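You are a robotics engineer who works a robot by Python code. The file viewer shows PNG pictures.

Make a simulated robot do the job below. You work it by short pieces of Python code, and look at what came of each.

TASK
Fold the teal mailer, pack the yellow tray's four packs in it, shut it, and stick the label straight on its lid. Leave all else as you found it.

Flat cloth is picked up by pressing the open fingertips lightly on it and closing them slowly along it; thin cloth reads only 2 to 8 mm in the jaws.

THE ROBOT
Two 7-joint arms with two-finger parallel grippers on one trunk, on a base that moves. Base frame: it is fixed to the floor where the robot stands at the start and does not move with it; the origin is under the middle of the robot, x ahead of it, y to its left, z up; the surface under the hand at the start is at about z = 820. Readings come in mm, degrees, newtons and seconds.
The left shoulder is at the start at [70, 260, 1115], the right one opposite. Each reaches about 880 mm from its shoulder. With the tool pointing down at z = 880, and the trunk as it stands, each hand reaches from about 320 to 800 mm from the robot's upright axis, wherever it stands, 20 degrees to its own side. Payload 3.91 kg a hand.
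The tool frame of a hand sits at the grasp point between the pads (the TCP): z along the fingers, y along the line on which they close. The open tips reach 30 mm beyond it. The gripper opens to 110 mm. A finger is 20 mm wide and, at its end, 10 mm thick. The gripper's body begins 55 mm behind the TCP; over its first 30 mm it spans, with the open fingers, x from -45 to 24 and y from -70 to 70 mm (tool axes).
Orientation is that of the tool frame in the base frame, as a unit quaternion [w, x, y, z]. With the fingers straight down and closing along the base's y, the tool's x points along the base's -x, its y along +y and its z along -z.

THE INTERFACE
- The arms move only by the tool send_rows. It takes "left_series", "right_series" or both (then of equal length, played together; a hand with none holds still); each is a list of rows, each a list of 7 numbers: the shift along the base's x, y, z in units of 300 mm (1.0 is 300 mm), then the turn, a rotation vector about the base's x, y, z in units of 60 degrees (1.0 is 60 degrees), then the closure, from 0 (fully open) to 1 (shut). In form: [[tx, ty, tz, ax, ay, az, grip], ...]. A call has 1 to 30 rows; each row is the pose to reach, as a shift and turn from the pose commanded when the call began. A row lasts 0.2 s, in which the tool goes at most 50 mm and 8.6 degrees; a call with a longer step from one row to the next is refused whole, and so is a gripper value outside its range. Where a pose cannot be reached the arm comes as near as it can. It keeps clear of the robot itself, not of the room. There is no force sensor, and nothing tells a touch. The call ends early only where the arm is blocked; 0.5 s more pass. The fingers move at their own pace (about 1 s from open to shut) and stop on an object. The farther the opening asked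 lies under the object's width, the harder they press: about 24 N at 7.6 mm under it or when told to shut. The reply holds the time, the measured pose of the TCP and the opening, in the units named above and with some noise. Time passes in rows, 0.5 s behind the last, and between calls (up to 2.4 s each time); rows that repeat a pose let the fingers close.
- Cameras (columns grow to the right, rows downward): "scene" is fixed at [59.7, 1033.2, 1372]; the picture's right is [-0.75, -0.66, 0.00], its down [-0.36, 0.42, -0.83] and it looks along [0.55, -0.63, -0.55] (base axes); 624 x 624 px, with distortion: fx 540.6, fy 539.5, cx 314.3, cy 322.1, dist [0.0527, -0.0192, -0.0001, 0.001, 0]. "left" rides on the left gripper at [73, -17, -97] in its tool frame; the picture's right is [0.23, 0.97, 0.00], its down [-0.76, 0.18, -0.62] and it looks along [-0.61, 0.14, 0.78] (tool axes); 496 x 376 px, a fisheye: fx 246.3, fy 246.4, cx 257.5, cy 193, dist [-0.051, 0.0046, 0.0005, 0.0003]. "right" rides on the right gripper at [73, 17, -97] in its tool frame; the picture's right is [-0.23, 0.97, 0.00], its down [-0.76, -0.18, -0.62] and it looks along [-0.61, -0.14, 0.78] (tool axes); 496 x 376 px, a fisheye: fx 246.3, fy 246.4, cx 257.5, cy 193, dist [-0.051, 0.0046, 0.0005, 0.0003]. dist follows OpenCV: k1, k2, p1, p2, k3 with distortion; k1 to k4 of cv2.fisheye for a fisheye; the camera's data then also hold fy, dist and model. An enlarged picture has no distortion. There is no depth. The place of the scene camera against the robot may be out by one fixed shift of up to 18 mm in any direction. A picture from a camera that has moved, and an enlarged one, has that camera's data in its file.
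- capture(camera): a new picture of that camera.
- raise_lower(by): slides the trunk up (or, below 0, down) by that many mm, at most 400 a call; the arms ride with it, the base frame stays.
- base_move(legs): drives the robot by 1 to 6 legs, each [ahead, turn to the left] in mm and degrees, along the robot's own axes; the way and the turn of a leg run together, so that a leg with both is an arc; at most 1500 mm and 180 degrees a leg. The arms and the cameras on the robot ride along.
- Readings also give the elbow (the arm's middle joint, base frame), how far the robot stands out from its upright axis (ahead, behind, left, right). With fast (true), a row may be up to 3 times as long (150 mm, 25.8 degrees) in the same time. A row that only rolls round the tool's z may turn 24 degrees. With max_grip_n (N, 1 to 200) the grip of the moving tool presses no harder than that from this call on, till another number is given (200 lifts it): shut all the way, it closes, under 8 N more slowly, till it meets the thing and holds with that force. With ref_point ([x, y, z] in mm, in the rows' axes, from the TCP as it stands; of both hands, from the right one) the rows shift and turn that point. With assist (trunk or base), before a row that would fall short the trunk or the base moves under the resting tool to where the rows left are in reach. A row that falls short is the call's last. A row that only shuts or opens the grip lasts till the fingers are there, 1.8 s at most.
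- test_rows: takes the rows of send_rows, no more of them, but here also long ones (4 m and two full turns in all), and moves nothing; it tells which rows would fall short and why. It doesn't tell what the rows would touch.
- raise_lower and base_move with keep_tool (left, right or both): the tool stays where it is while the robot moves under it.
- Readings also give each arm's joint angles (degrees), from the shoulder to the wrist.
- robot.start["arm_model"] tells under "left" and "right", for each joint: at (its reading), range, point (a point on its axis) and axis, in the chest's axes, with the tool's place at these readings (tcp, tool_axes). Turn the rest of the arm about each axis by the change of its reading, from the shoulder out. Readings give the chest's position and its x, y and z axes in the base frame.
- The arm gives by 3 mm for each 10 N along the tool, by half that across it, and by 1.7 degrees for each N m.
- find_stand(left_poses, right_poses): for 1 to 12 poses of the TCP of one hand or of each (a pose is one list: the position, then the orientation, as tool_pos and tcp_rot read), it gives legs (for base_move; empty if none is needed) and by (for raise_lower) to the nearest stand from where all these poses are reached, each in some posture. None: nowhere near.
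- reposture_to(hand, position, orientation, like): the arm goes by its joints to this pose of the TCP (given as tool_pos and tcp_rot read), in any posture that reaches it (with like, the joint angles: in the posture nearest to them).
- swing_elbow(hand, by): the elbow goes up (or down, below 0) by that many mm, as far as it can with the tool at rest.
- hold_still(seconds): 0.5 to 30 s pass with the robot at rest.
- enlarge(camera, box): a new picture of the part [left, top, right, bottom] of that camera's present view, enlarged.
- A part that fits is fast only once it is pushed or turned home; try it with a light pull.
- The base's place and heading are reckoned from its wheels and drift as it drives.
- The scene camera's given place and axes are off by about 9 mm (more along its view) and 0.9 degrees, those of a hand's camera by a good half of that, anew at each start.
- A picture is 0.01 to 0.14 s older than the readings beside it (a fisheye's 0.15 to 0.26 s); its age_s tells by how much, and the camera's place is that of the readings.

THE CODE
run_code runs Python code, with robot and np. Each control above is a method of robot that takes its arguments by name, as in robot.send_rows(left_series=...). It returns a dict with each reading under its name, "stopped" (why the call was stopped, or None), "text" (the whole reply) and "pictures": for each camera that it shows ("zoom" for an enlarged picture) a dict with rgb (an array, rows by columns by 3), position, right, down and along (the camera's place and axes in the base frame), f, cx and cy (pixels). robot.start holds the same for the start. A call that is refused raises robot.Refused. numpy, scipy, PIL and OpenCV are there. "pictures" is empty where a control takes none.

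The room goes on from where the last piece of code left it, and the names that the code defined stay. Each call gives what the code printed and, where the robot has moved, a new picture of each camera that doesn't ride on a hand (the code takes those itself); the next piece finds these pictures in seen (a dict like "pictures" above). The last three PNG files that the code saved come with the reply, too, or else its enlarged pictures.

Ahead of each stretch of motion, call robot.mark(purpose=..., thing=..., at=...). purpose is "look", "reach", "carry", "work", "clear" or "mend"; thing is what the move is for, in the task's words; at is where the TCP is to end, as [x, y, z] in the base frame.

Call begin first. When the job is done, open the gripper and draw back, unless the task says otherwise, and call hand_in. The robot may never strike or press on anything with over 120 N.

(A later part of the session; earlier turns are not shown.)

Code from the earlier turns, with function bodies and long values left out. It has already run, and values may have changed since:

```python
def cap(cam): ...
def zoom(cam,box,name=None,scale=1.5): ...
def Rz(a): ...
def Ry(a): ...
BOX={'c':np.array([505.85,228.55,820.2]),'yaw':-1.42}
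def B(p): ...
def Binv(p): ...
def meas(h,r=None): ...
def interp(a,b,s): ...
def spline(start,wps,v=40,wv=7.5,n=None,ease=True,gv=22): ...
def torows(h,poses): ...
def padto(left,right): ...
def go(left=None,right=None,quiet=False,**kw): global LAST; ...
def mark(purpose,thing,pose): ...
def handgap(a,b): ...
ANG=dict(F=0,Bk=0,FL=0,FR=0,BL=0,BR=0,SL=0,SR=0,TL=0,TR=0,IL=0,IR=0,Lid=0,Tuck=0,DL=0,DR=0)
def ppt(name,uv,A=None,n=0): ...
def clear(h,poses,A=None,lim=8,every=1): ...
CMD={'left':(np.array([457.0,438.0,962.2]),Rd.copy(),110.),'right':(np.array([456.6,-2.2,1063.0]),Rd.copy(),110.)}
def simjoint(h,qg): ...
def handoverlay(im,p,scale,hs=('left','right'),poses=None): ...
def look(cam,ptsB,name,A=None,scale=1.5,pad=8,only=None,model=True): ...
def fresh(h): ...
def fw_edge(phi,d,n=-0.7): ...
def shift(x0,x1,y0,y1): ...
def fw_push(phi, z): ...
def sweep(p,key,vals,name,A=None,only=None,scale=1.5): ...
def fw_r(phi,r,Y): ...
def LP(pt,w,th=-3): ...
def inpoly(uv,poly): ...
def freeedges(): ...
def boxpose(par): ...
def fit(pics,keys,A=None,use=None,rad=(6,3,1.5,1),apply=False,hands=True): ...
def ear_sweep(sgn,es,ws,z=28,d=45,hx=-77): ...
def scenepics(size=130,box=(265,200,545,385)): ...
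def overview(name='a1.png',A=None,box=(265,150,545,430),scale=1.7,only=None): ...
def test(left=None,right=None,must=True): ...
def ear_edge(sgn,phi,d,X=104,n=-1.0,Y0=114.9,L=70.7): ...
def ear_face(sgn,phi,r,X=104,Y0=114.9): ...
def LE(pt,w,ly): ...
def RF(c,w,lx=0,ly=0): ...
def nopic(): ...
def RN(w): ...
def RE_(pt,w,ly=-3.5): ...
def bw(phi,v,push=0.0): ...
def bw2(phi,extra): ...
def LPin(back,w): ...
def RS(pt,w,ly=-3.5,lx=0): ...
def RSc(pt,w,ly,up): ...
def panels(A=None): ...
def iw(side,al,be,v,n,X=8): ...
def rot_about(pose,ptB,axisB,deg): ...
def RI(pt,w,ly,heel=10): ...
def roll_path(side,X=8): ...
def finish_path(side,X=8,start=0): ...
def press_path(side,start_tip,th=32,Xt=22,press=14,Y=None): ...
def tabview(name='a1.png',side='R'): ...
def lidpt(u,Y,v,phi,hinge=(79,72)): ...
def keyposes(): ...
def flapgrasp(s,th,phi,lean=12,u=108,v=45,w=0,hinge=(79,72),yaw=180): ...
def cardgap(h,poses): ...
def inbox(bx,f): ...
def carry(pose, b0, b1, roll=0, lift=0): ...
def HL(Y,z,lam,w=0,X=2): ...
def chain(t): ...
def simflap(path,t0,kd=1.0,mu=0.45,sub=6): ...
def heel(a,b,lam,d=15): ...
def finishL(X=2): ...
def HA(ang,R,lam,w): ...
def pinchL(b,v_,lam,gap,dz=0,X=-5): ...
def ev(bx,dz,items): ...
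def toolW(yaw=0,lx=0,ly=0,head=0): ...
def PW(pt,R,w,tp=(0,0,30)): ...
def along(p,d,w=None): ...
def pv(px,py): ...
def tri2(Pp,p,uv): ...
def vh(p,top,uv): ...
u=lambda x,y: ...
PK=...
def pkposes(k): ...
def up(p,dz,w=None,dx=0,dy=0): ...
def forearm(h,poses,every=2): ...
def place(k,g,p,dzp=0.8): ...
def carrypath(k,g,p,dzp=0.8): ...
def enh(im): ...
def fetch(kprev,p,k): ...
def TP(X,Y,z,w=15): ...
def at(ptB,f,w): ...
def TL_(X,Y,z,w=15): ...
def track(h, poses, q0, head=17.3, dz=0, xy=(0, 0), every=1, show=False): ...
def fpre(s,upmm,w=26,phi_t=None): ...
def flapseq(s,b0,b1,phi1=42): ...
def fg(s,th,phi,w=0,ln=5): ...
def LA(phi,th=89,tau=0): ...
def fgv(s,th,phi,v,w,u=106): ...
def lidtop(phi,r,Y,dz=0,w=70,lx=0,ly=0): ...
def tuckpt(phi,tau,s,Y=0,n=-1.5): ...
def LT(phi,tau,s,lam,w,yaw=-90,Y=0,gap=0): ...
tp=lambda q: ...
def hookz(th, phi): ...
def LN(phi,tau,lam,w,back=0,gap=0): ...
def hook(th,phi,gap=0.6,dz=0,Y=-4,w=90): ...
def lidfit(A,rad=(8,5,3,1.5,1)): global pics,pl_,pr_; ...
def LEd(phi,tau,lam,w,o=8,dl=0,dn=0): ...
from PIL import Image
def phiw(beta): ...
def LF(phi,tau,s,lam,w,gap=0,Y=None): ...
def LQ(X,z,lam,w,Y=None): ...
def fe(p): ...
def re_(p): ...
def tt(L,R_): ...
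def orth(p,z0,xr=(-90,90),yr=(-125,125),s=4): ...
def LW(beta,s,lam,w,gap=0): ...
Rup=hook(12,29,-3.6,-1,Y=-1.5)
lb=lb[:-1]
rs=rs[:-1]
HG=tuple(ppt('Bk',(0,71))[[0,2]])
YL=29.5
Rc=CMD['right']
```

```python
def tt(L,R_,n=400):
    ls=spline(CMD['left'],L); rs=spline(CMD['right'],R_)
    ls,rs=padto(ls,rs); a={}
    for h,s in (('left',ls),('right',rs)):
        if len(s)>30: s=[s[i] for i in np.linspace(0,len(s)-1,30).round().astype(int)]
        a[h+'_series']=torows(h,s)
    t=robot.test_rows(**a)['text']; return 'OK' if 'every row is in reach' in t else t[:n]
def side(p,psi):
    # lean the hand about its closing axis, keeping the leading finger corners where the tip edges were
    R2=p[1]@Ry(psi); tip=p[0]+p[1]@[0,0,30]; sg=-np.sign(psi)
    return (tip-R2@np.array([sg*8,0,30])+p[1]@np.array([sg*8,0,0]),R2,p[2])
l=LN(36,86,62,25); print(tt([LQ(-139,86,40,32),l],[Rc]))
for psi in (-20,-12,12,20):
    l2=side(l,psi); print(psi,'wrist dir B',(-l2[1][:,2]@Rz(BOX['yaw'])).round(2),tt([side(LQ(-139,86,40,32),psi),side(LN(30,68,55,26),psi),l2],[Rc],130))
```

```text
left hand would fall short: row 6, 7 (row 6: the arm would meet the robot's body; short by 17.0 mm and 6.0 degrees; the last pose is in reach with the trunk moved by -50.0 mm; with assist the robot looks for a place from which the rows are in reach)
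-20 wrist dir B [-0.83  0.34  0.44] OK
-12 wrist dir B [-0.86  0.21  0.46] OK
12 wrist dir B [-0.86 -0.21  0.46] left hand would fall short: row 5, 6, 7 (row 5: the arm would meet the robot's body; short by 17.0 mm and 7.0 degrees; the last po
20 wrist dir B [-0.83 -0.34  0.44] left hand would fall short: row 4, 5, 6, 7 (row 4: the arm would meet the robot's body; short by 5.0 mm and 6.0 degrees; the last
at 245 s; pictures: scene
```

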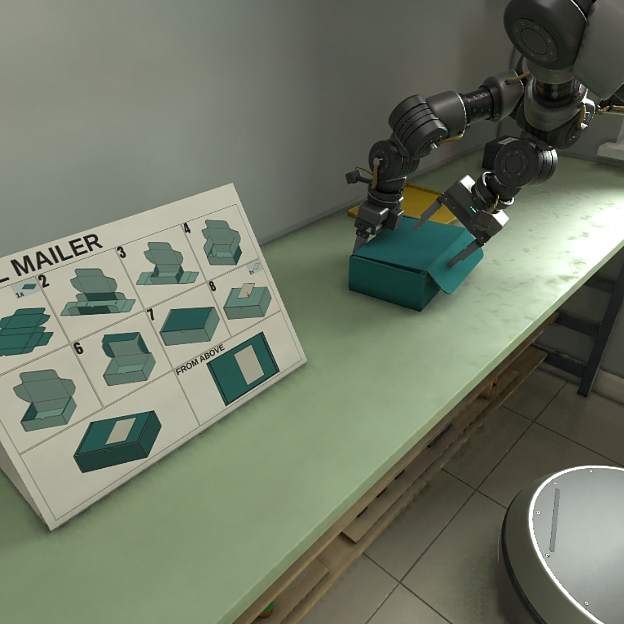

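```python
wps=[side(LQ(X,z,lam,w),psi) for X,z,lam,w,psi in ((-90,72,38,76,-1.5),(-104,80,38.5,60,-4.5),(-121,87,39,43,-8),(-132,89,40,34,-11),(-138,87,40,32,-12))]
ls=spline(CMD['left'],wps,v=11,wv=3)
print(len(ls),[(fe(p).round(0).tolist(),round(p[2])) for p in ls])
test(ls)
mark('reach','mailer tuck flap',ls[-1])
go(ls)
pl_=cap('left'); Image.fromarray(pl_['rgb']).resize((992,752),Image.LANCZOS).save('a1.png')
ANG.update(LA(16,88.5,31)); look('scene',[[-120,-130,0],[100,130,0],[0,-120,200],[-120,130,0]],'a3.png')
```

```text
9 [([-83.0, 30.0, 69.0], 81), ([-91.0, 29.0, 73.0], 75), ([-98.0, 29.0, 77.0], 68), ([-105.0, 30.0, 81.0], 60), ([-112.0, 30.0, 84.0], 52), ([-119.0, 30.0, 87.0], 45), ([-127.0, 30.0, 89.0], 38), ([-135.0, 30.0, 90.0], 33), ([-139.0, 30.0, 88.0], 32)]
TEST: every row is in reach
left tipB [-127.4   31.2   99.6] meas-cmd [-0.5  1.5  1.1] [-0.1  0.1  0.1] w 32.6 q [ 125    5 -122  141  -54  -38  116]
right tipB [100.9   0.7  16. ] meas-cmd [1.4 1.8 1.9] [0.  0.  0.2] w 89.8 q [ 101  -14 -126   45  -64   23  -18]
t 247.8 stopped None chest [0.4, 0.3, 1116.7]
at 248 s; pictures: scene, a1.png, a3.png
```

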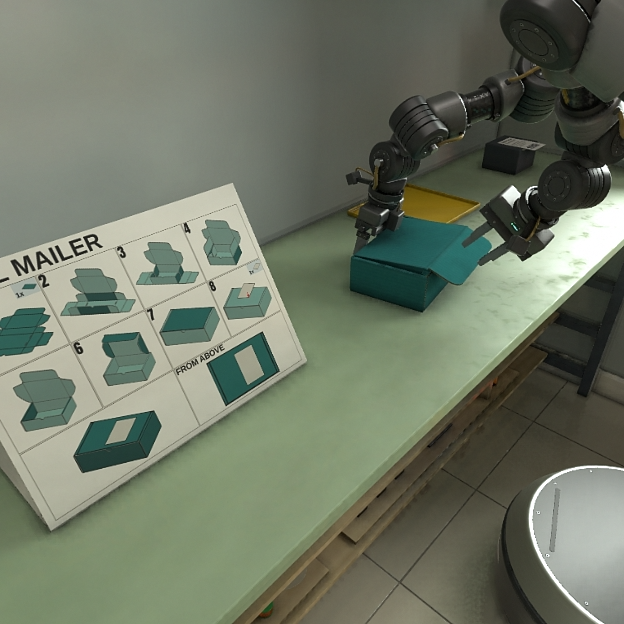

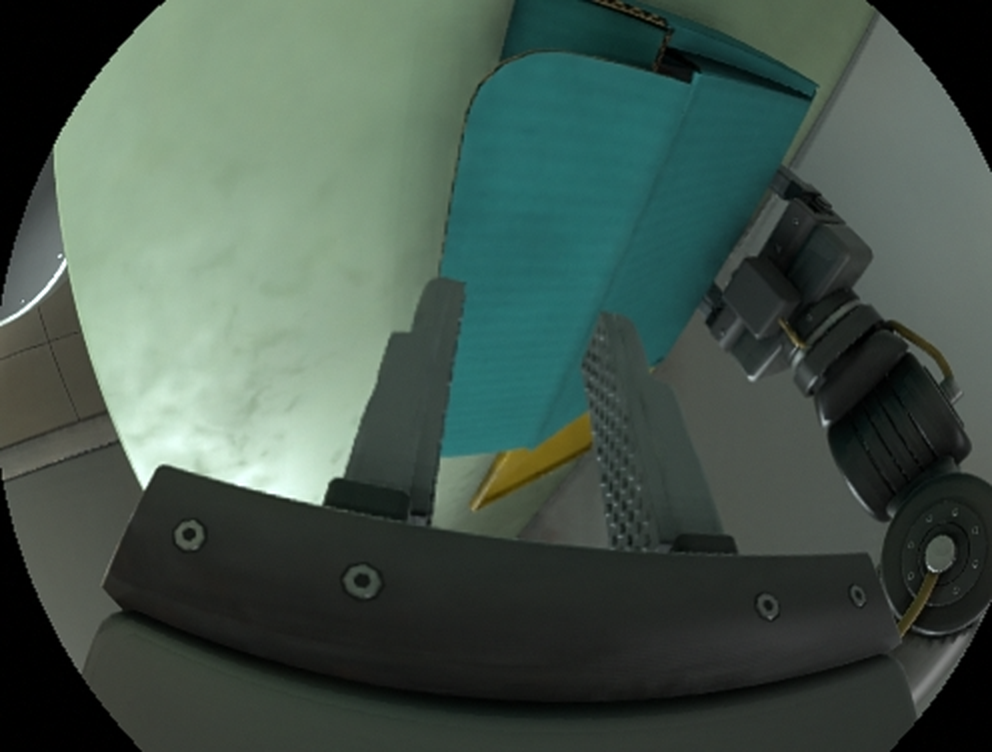

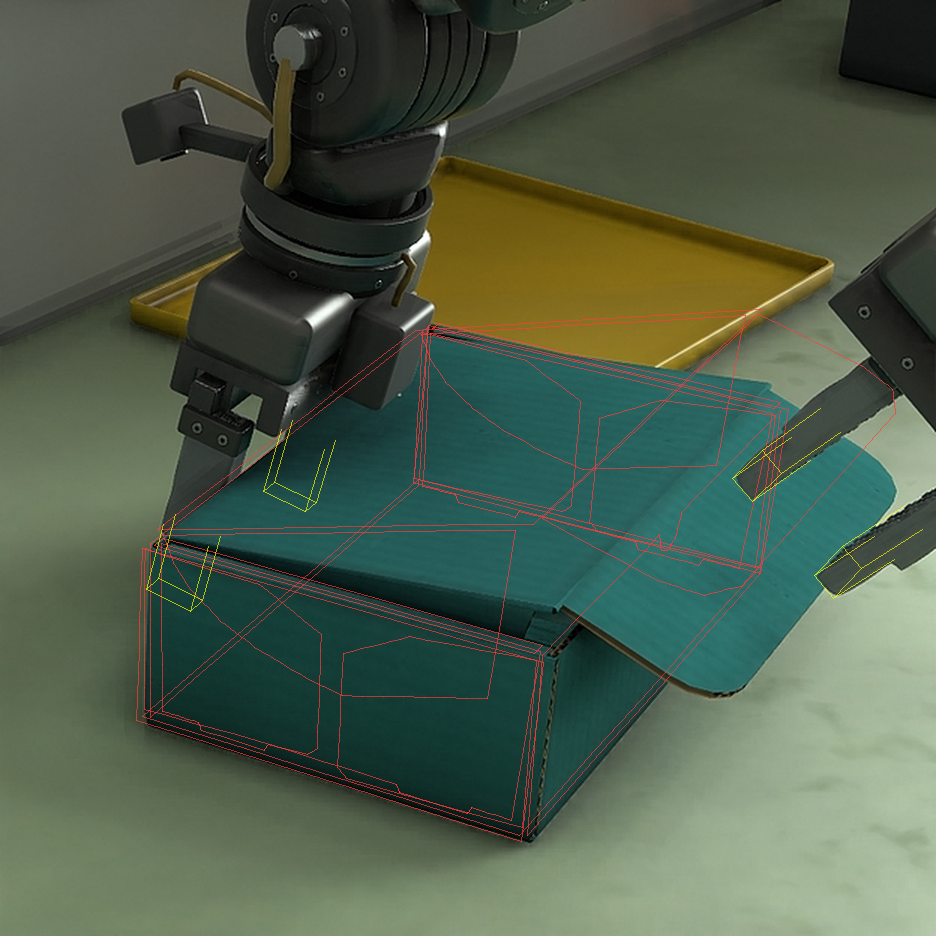

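```python
BOX['c']=B([-3,0,0]); ANG['Bk']=86
lidfit({**LA(5,88.5,24),'F':87},rad=(8,6,4,3,1.5,1))
print(BOX)
```

```text
fit {'x': 1.08, 'y': -0.65, 'yaw': 0.62, 'F': 91.41, 'Bk': 88.52, 'Lid': 87.08, 'Tuck': 25.37} n 154 med 0.15 {'DL': (8, 0.1), 'F': (10, 0.1), 'SL': (49, 0.1), 'SR': (11, 0.1), 'Tuck': (76, 0.2)}
phi 4.391126210500872 hinge [76.8  0.  72.5] tuck tip [-129.4    0.    60.4]
pad edge [-112.6   33.1  110. ] s,n 31.5 -40.3
pad edge [-137.6   33.3   89.1] s,n 62.3 -29.8
{'c': array([556.07, 170.38, 820.2 ]), 'yaw': np.float64(8.931093709611122)}
at 248 s; pictures: a3.png, a1.png
```

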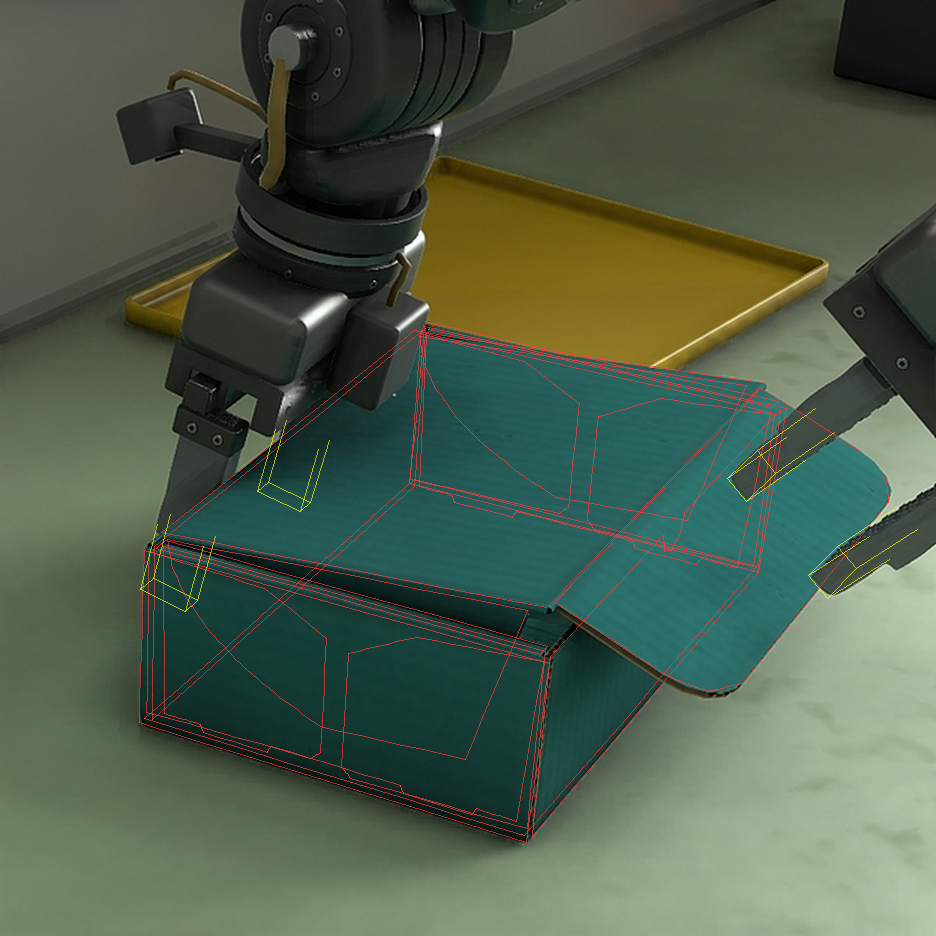

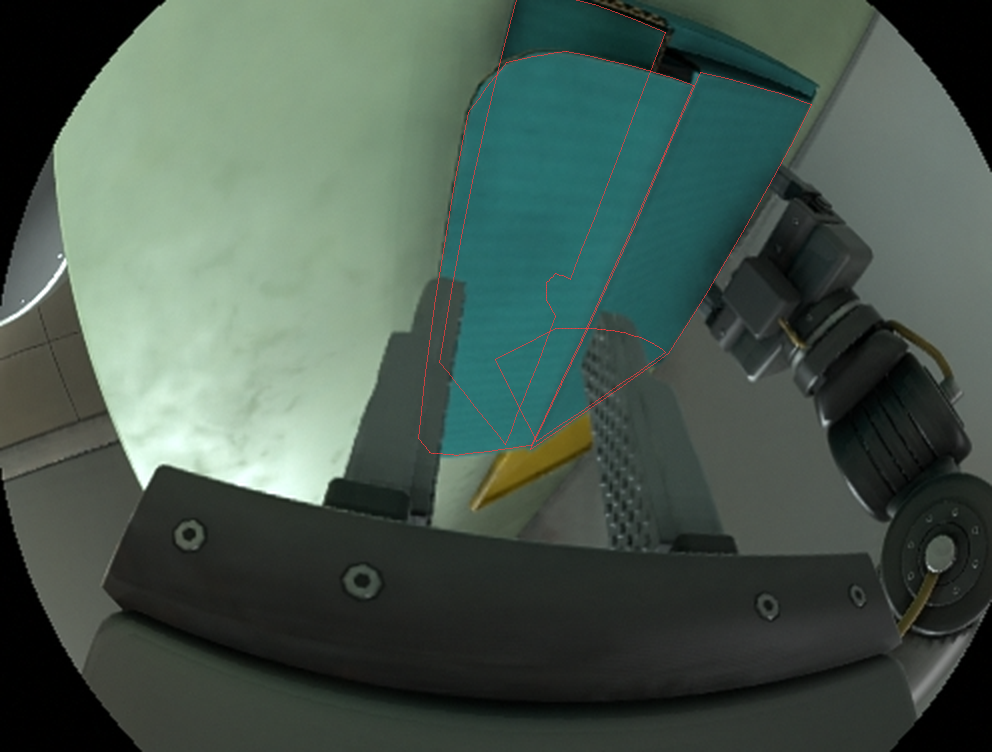

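```python
HG=tuple(ppt('Bk',(0,71))[[0,2]]); YL=32; PSI=-13
m=meas('right'); q=Binv(m[0]+m[1]@[-45,0,-59]); print('motor corner',q.round(1),'stop phi',np.degrees(np.arctan2(q[2]-HG[1]-1.5,HG[0]-q[0])).round(1))
for sg in (1,-1):
    a=Binv(m[0]+m[1]@[-10,sg*50,-30]); b=Binv(m[0]+m[1]@[-10,sg*50,0]); t=(HG[1]-a[2])/(b[2]-a[2]); print('finger side at hinge level',(a+t*(b-a)).round(1),'hinge outer',HG[0]+1.5)
def pre(p,d):
    q=Binv(p[0]+p[1]@[0,0,30]); u=np.array([HG[0],q[1],HG[1]])-q; u/=np.linalg.norm(u)
    return (p[0]+Rz(BOX['yaw'])@u*d,p[1],p[2])
ent=[side(LQ(-143,72,42,30),-12.3),side(LQ(-137,59,43.5,28),PSI),side(LN(4.4,25.4,44,28,back=4),PSI)]
st=[side(pre(LN(ph,ta,lam,w),d),PSI) for ph,ta,lam,w,d in ((6,27,44.5,28,0.5),(11,34,46,28,2),(17,45,49,28,3.5),(23,57,53,28,4),(27.5,69,58,28,4),(30,80,63,28,4))]
fin=[side(pre(LT(ph,ta,s,lam,28,Y=YL),d),PSI) for ph,ta,s,lam,d in ((30,90,37,63,4),(28,99,34,60,4),(24,101,31,57,4),(20,98,30,55,4))]
for p in ent+st+fin: print(fe(p).round(0),re_(p).round(0))
print(tt(ent+st+fin,[CMD['right']]))
clear('left',spline(CMD['left'],ent,v=5),LA(4.4,88.5,25.4),lim=8)
```

```text
motor corner [40.4 -0.3 93.7] stop phi 28.4
finger side at hinge level [ 81.  -49.9  72.5] hinge outer 78.32799589554017
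finger side at hinge level [80.3 50.1 72.5] hinge outer 78.32799589554017
[-144.   32.   73.] [-122.   32.   93.]
[-138.   32.   60.] [-118.   32.   80.]
[-128.   32.   53.] [-108.   32.   72.]
[-123.   32.   58.] [-103.   32.   78.]
[-119.   32.   69.] [-99.  32.  89.]
[-112.   32.   79.] [-93.  32. 100.]
[-103.   32.   89.] [-86.  32. 111.]
[-94.  32.  93.] [-79.  32. 117.]
[-85.  32.  93.] [-72.  32. 118.]
[-80.  32.  89.] [-67.  32. 114.]
[-79.  32.  80.] [-65.  32. 104.]
[-82.  32.  73.] [-66.  32.  97.]
[-86.  32.  66.] [-70.  32.  89.]
left hand would fall short: row 5 (row 5: the arm can't take that pose from this posture; short by 3.0 mm and 3.0 degrees; another posture of the arm reaches the last pose; with assist the robot looks for a place from which the rows are in reach)
left near: {('f-', 'Tuck'): (3.7, 10), ('f+', 'Tuck'): (-0.4, 10)}
at 248 s; pictures: scene
```

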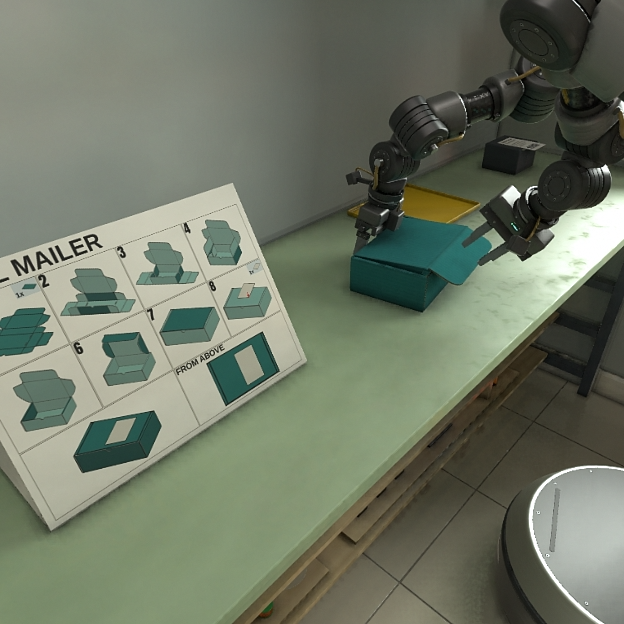

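```python
print([ (j['range']) for j in robot.start['arm_model']['left']['joints']] if 'joints' in robot.start['arm_model']['left'] else robot.start['arm_model']['left'].keys())
def plan(PSI,lams=(44,44.5,46,49,53,58,63),Y=32):
    global YL; YL=Y
    ent=[side(LQ(-143,72,(40+lams[0])/2,30),(PSI-12)/2),side(LQ(-137,59,lams[0]-0.5,28),PSI),side(LN(4.4,25.4,lams[0],28,back=4),PSI)]
    st=[side(pre(LN(ph,ta,lam,28),d),PSI) for (ph,ta,d),lam in zip(((6,27,0.5),(11,34,2),(17,45,3.5),(23,57,4),(27.5,69,4),(30,80,4)),lams[1:])]
    fin=[side(pre(LT(ph,ta,s,lam,28,Y=YL),d),PSI) for ph,ta,s,lam,d in ((30,90,37,lams[-1],4),(28,99,34,60,4),(24,101,31,57,4),(20,98,30,55,4))]
    return ent,st,fin
def traw(ls):
    t=robot.test_rows(left_series=torows('left',ls))['text']; return 'OK' if 'every row is in reach' in t else t[:170]
for PSI in (-8,-13,-18,-24):
    for lams in ((44,44.5,46,49,53,58,63),(40,40.5,42,46,51,57,62)):
        e,s,f=plan(PSI,lams); print(PSI,lams[0],traw(e+s+f))
```

```text
dict_keys(['at', 'range', 'point', 'axis', 'slides', 'tcp', 'tool_axes'])
-8 44 left hand would fall short: row 9, 10 (row 9: the arm would meet the robot's body; short by 6.0 mm and 5.0 degrees; another posture of the arm reaches the last pose; with
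-8 40 left hand would fall short: row 9, 10 (row 9: the arm would meet the robot's body; short by 5.0 mm and 4.0 degrees; another posture of the arm reaches the last pose; with
-13 44 left hand would fall short: row 9, 10 (row 9: the arm would meet the robot's body; short by 4.0 mm and 3.0 degrees; another posture of the arm reaches the last pose; with
-13 40 OK
-18 44 OK
-18 40 OK
-24 44 OK
-24 40 OK
at 248 s; pictures: scene
```

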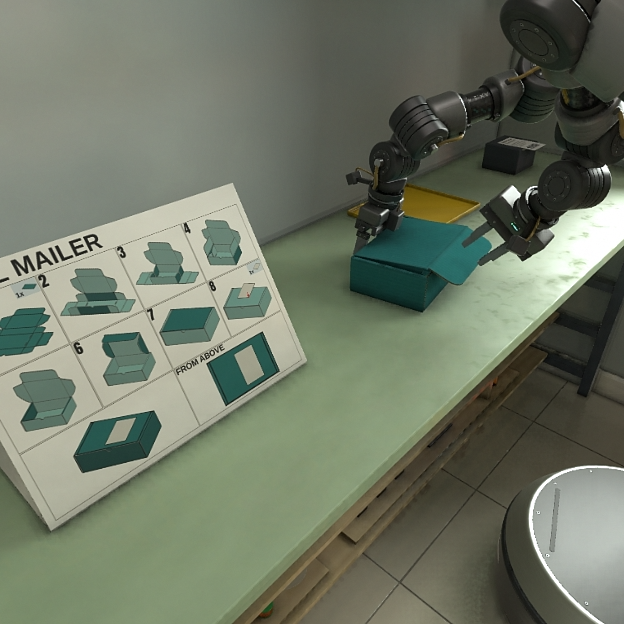

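```python
PSI=-18
ent,st,fin=plan(PSI,(43,43.5,45,48,52,57,62))
ent[0]=side(LQ(-143,73,41.5,28),-15)
ls=spline(CMD['left'],ent+st,v=8,wv=2.5)
r1=along(CMD['right'],-6.5); 
if Binv(r1[0])[2]<Binv(CMD['right'][0])[2]: r1=along(CMD['right'],6.5)
r1=(r1[0]+Rz(BOX['yaw'])@np.array([-1.5,0,0]),r1[1],r1[2])
print(Binv(CMD['right'][0]).round(1),Binv(r1[0]).round(1))
rs=[interp(CMD['right'],r1,s) for s in (0.3,0.7,1)]
print(len(ls)); clear('left',ls[:6],LA(4.4,88.5,25.4),lim=8)
test(ls,rs)
mark('work','mailer tuck flap',ls[-1])
go(ls,rs)
lidfit({**LA(29.5,88.5,78),'F':90},rad=(8,6,4,3,1.5,1))
```

```text
[95.3 -1.6 43.4] [92.4 -1.6 49.8]
17
left near: {('f-', 'Tuck'): (5.7, 5), ('f+', 'Tuck'): (3.1, 5)}
TEST: every row is in reach
left tipB [-82.2  34.  107.5] meas-cmd [-2.8  1.8  1.4] [-0.1 -0.  -0.3] w 30.2 q [ 119    0 -133  140  -58  -72  119]
right tipB [103.1  -1.5  23.2] meas-cmd [4.5 0.3 2.8] [-0.1  0.2 -0.6] w 89.7 q [ 102  -13 -126   45  -65   24  -18]
t 251.5 stopped None chest [0.3, -0.8, 1116.1]
fit {'x': 1.54, 'y': 0.37, 'yaw': -0.96, 'F': 91.7, 'Bk': 87.93, 'Lid': 62.91, 'Tuck': 76.11} n 248 med 0.21 {'BR': (1, 0.8), 'DL': (54, 0.3), 'F': (42, 0.2), 'IR': (8, 0.6), 'SL': (48, 0.1), 'SR': (21, 0.6), 'Tuck': (74, 0.2)}
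phi 29.16479919229851 hinge [77.6  0.  72.5] tuck tip [-94.3   0.   96.1]
pad edge [-77.2  32.3 120.9] s,n 35.3 -4.4
pad edge [-91.4  32.1  94.2] s,n 64.4 3.4
at 252 s; pictures: scene, a3.png, a1.png
```

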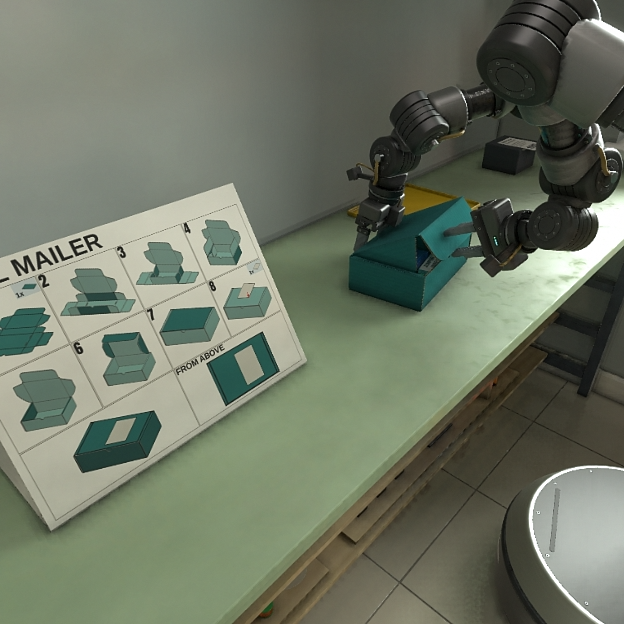

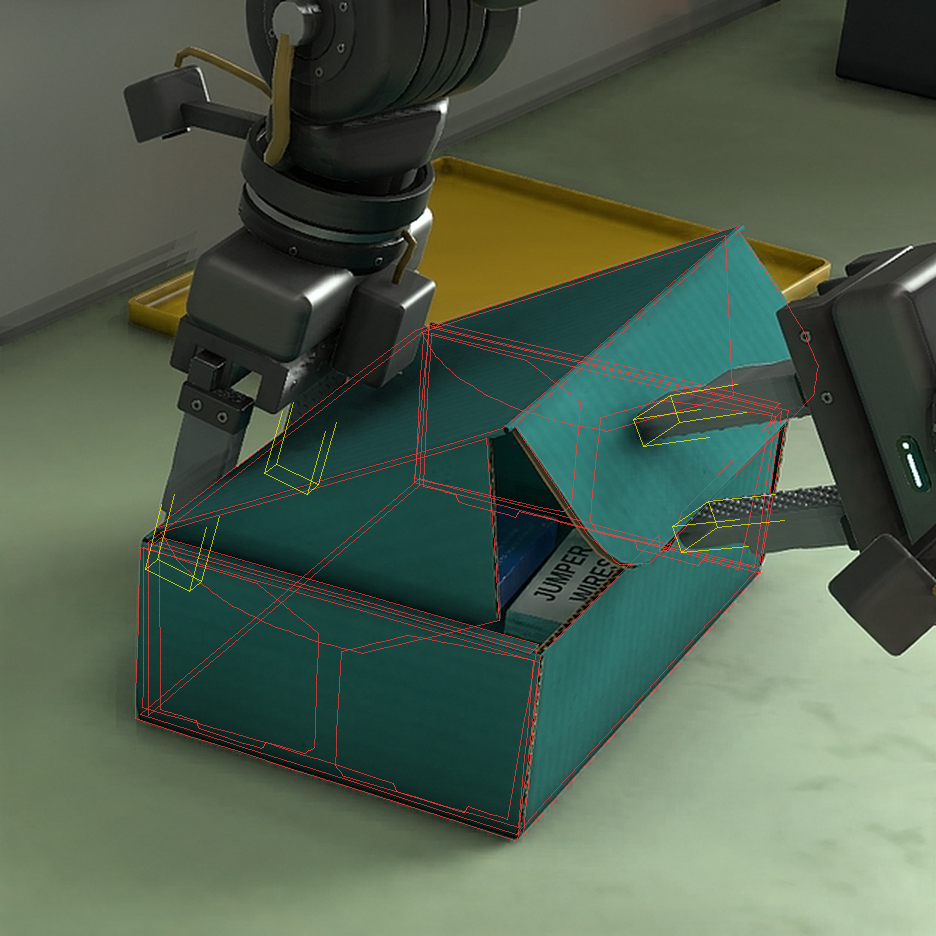

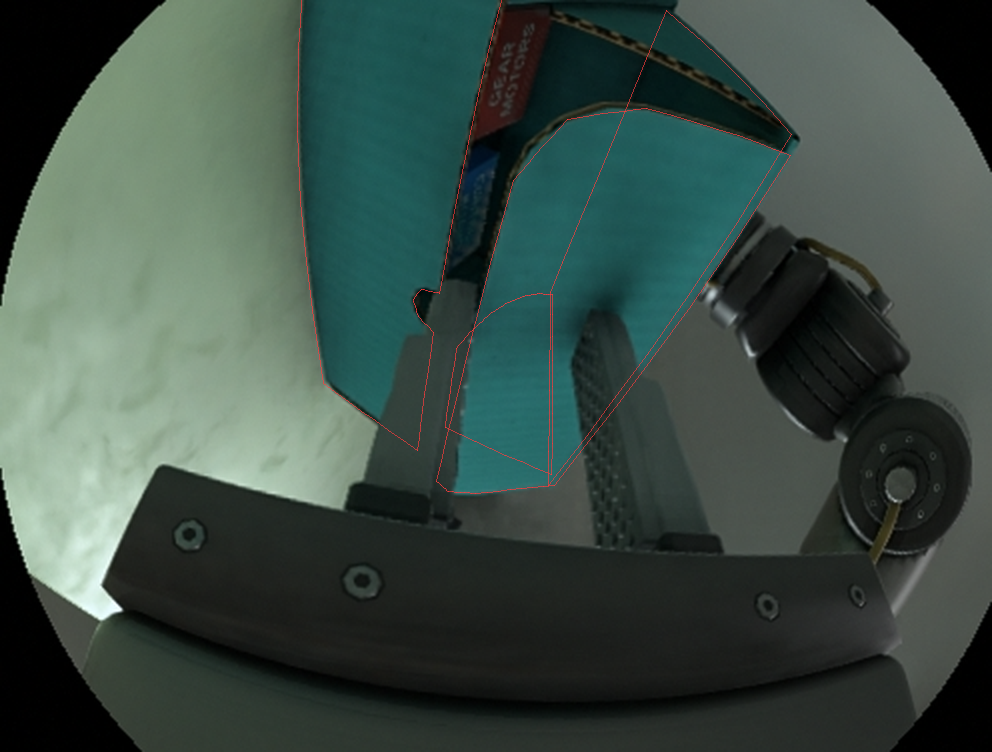

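```python
HG=tuple(ppt('Bk',(0,71))[[0,2]]); YL=31
def LR(ph,ta,lam,d,s=36.5,w=28):
    h=7*np.clip((ta-ph-lam)/12,0,1)
    return side(LT(ph,ta,s-h,lam,w,Y=YL,gap=-d),PSI)
print('cmd',re_(CMD['left']).round(1),'model now',re_(LR(29.2,76.1,62,3)).round(1))
wps=[LR(30,84,63,3.6),LR(30.3,92,63,5),LR(30,98,62,6.3),LR(29.3,103,61,7)]
ls=spline(CMD['left'],wps,v=4,wv=2.5)
for p in ls: print(fe(p).round(1),re_(p).round(1))
test(ls+[LR(25,104,58,7),LR(20,102,55,7)])
mark('work','mailer tuck flap',ls[-1])
go(ls)
lidfit({**LA(29,88.5,101),'F':91.7},rad=(8,6,4,3,1.5,1))
```

```text
cmd [-74.9  30.8 118.4] model now [-75.9  31.4 117.2]
[-86.5  30.9  92.6] [-73.6  31.  117.5]
[-83.2  31.4  90.7] [-70.5  31.4 115.6]
[-79.7  31.4  89.3] [-67.   31.4 114.2]
[-76.2  31.4  87.8] [-63.4  31.4 112.7]
[-73.1  31.4  85.9] [-59.9  31.4 110.6]
[-71.9  31.4  84.6] [-58.3  31.4 109.1]
TEST: every row is in reach
left tipB [-68.8  32.3 100.1] meas-cmd [-3.7  0.9  3.1] [ 0.  -0.3  0. ] w 28.4 q [ 101   20 -110  137  -61  -67   88]
right tipB [100.2  -0.7  23.2] meas-cmd [ 3.2 -0.4  2.8] [ 0.1  0.1 -0.5] w 89.9 q [ 102  -13 -126   46  -65   24  -18]
t 253.3 stopped None chest [-0.2, -0.1, 1112.9]
fit {'x': 0.2, 'y': -1.56, 'yaw': 0.01, 'F': 91.09, 'Bk': 87.41, 'Lid': 64.72, 'Tuck': 111.79} n 261 med 0.17 {'DL': (52, 0.2), 'F': (47, 0.1), 'IR': (6, 0.6), 'SL': (52, 0.1), 'SR': (17, 0.3), 'Tuck': (83, 0.2), 'base': (4, 0.8)}
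phi 27.871987158102897 hinge [78.2  0.  72.4] tuck tip [-57.7   0.   76. ]
pad edge [-62.1  33.8 112.6] s,n 29.2 -8.3
pad edge [-75.8  33.9  87.7] s,n 55.4 -19.2
at 253 s; pictures: scene, a3.png, a1.png
```

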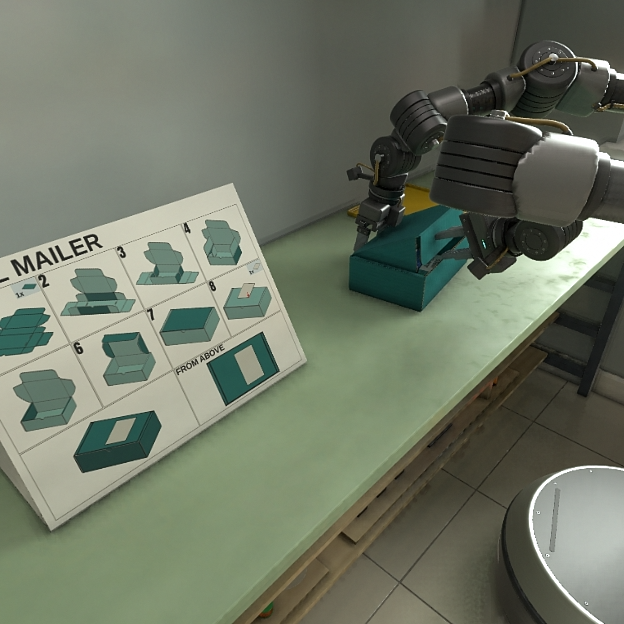

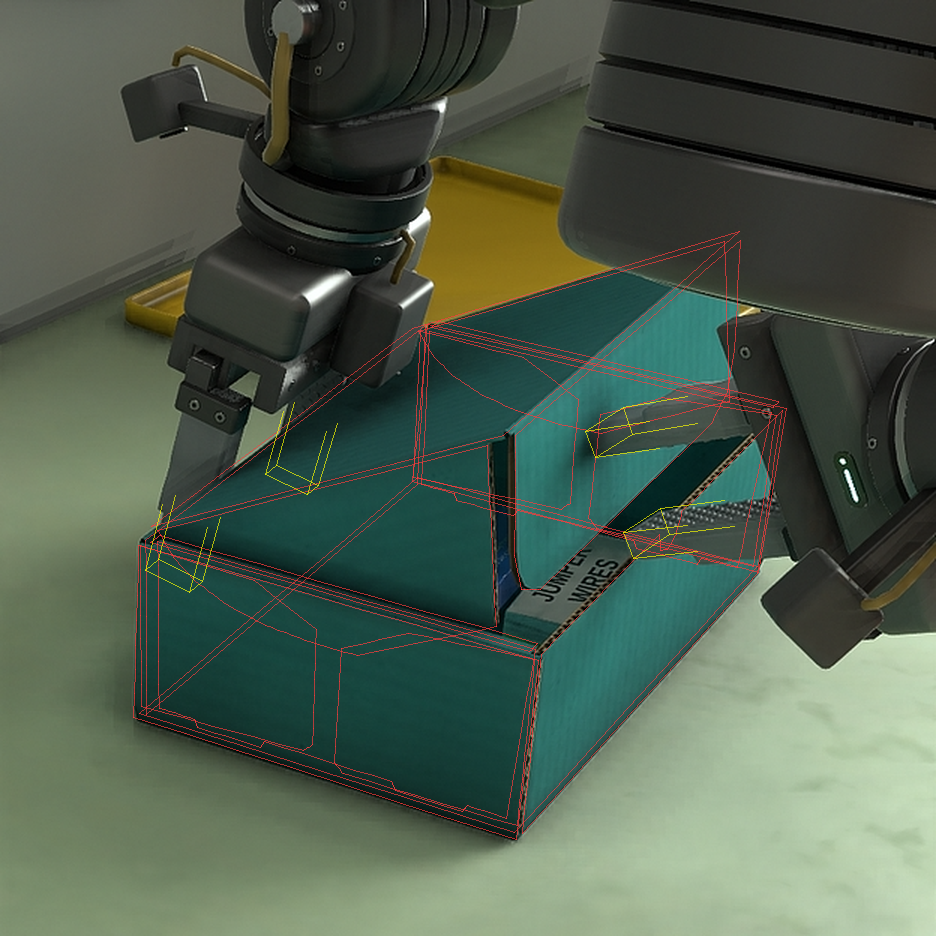

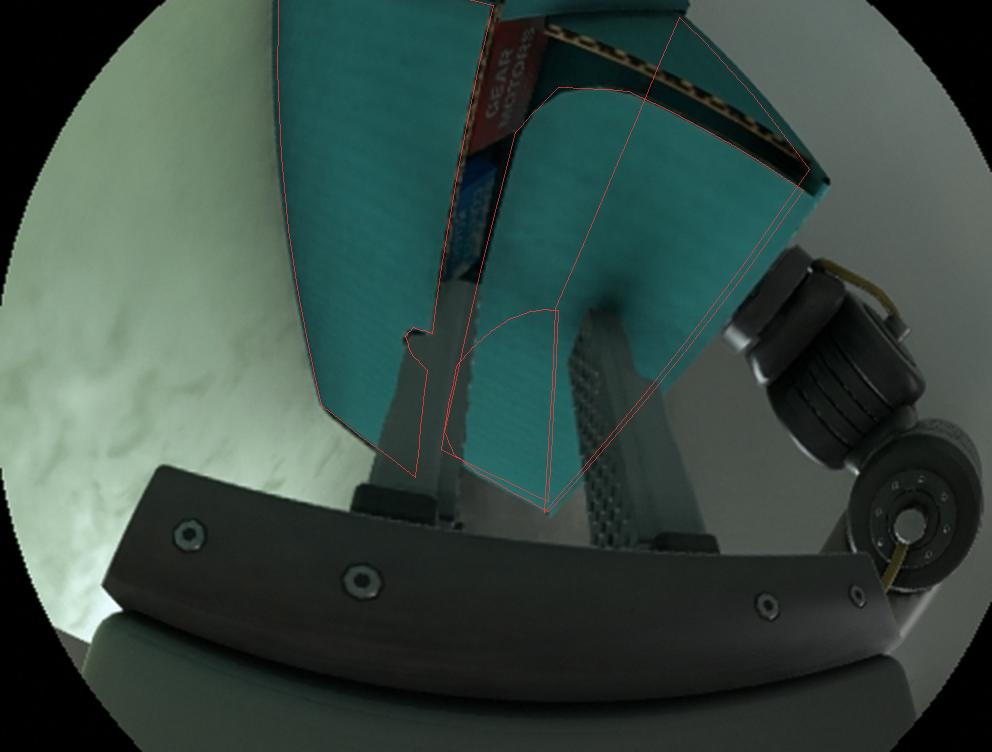

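```python
HG=tuple(ppt('Bk',(0,71))[[0,2]])
c0=CMD['left']; q0=tuckpt(27.9,111.8,23.5)
hp=c0[0]+c0[1]@np.array([8,c0[2]/2+7,30])
def LD(ph,ta,dlam,rel):
    d=Rz(BOX['yaw'])@(tuckpt(ph,ta,23.5)-q0+np.array([-rel,0,0]))
    Rr=Rz(BOX['yaw'])@Ry(dlam)@Rz(-BOX['yaw'])
    return (hp+d+Rr@(c0[0]-hp),Rr@c0[1],c0[2])
wps=[LD(25.5,110,1.5,0.2),LD(22,107,4,0.5),LD(18.5,103,6.5,0.9),LD(16,99.5,8,1.2)]
ls=spline(c0,wps,v=6,wv=2.5)
for p in ls:
    fc=Binv(p[0]+p[1]@[10,-p[2]/2,30]); rc=Binv(p[0]+p[1]@[10,p[2]/2,30]); print(fc.round(1),rc.round(1),(-p[1][:,2]@Rz(BOX['yaw'])).round(2))
for ph,ta in ((25.5,110),(22,107),(18.5,103),(16,99.5)): print(tuckpt(ph,ta,65).round(1))
test(ls)
mark('work','mailer tuck flap',ls[-1])
go(ls)
lidfit({**LA(16,88.5,99),'F':91},rad=(8,6,4,3,1.5,1))
```

```text
[-71.1  42.5  80.7] [-57.2  42.5 105. ] [-0.83  0.31  0.47]
[-74.6  42.5  75.6] [-60.   42.5  99.5] [-0.81  0.31  0.49]
[-78.   42.5  70.5] [-62.7  42.5  93.9] [-0.8   0.31  0.52]
[-81.5  42.5  65.3] [-65.5  42.5  88.3] [-0.78  0.31  0.54]
[-84.7  42.5  60.2] [-68.1  42.5  82.8] [-0.77  0.31  0.56]
[-86.2  42.5  57.7] [-69.3  42.5  80. ] [-0.76  0.31  0.57]
[-61.3   0.   70.7]
[-64.3   0.   62.5]
[-68.    0.   54.2]
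[-71.    0.   48.3]
TEST: every row is in reach
left tipB [-83.   32.3  71.2] meas-cmd [-2.8 -0.6  0.4] [ 0.  -0.2 -0. ] w 28.3 q [ 100   20 -110  136  -61  -60   90]
right tipB [99.9  0.9 23. ] meas-cmd [ 3.1 -0.4  2.6] [ 0.1  0.1 -0.4] w 89.6 q [ 102  -13 -126   46  -64   24  -18]
t 254.8 stopped None chest [-0.1, 0.4, 1112.9]
fit {'x': -0.6, 'y': 0.05, 'yaw': 0.15, 'F': 91.34, 'Bk': 87.37, 'Lid': 77.44, 'Tuck': 101.38} n 160 med 0.09 {'DL': (27, 0.1), 'F': (32, 0.1), 'SL': (53, 0.1), 'SR': (15, 0.4), 'Tuck': (33, 0.0)}
phi 15.194537083190468 hinge [78.3  0.  72.4] tuck tip [-67.    0.   45.8]
pad edge [-73.8  32.5  82.5] s,n 28.8 -9.3
pad edge [-90.8  32.5  59.9] s,n 52.6 -24.7
at 255 s; pictures: scene, a3.png, a1.png
```

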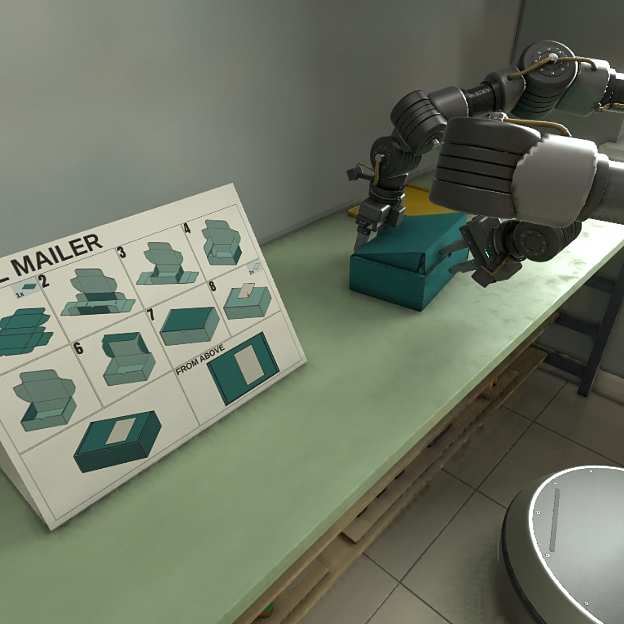

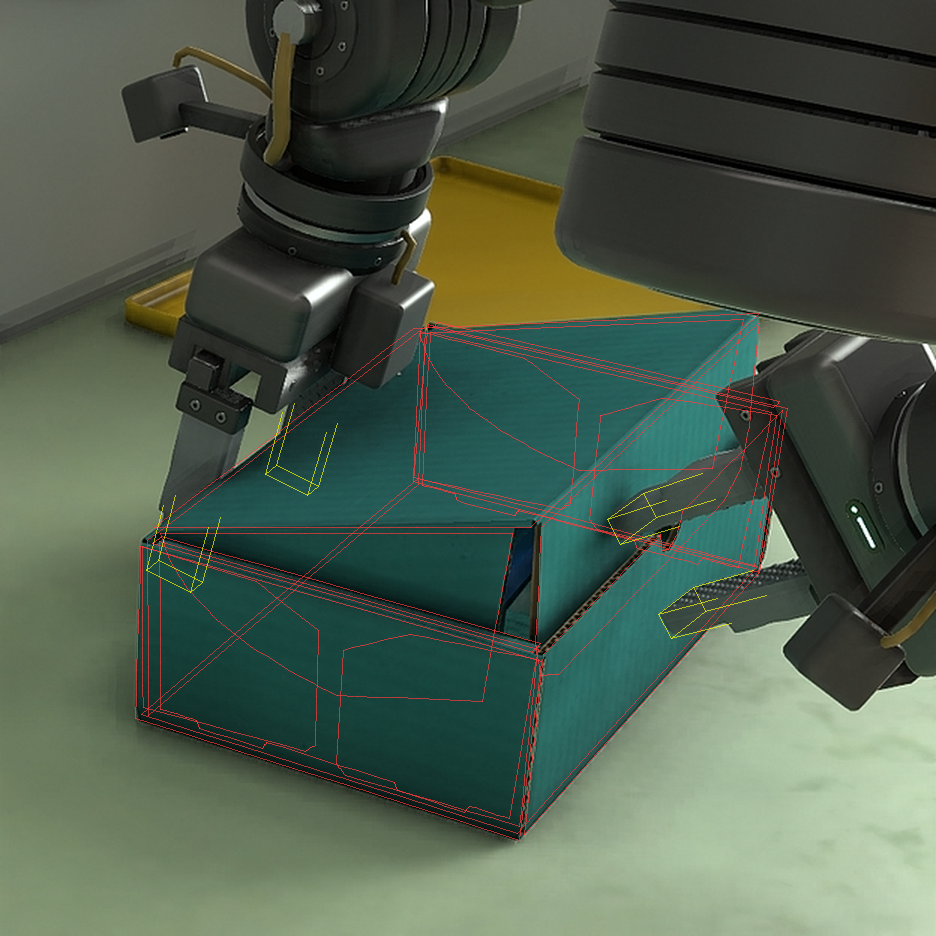

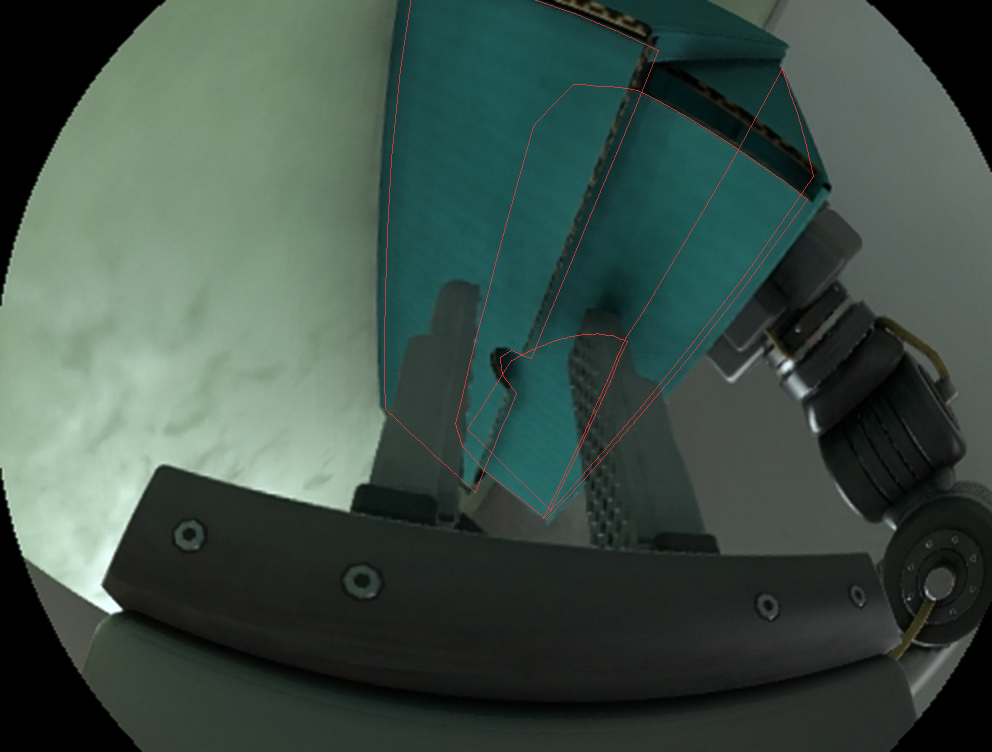

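```python
print(PK)
zl=zoom('scene',[478,122,556,184],'a1.png',scale=2)
zc=zoom('scene',[190,310,300,420],'a2.png',scale=1.6)
zc2=zoom('scene',[60,400,180,490],'a3.png',scale=1.6)
print({k:(np.round(v,3) if k!='rgb' else v.shape) for k,v in zl.items() if k in('rgb','position','f','cx','cy','right','down','along')})
```

```text
{'red': {'c': (794.4, -68.9), 'head': -43.6, 'w': 74, 'lean': 24, 'to': (35, 48.5), 'yaw': 180, 'name': 'red pack (gear motors)'}, 'blue': {'c': (777.5, -180.4), 'head': -36, 'w': 77.6, 'lean': 24, 'to': (35, -46), 'yaw': 180, 'name': 'blue pack (control board)'}, 'green': {'c': (689.3, -181.7), 'head': -18, 'w': 70.2, 'lean': 10, 'to': (-26, 47), 'yaw': 180, 'name': 'green pack (line sensors)'}, 'white': {'c': (673.2, -91.1), 'head': 30.4, 'w': 39.8, 'lean': 5, 'to': (-31, -45), 'yaw': 270, 'name': 'white pack (jumper wires)'}}
{'position': array([  59.93, 1034.17, 1363.54]), 'right': array([-0.75, -0.66, -0.  ]), 'down': array([-0.37,  0.42, -0.83]), 'along': array([ 0.55, -0.62, -0.56]), 'f': np.float64(4399.1), 'cx': np.float64(-1316.2), 'cy': np.float64(1674.0), 'rgb': (624, 624, 3)}
at 255 s; pictures: a1.png, a2.png, a3.png
```

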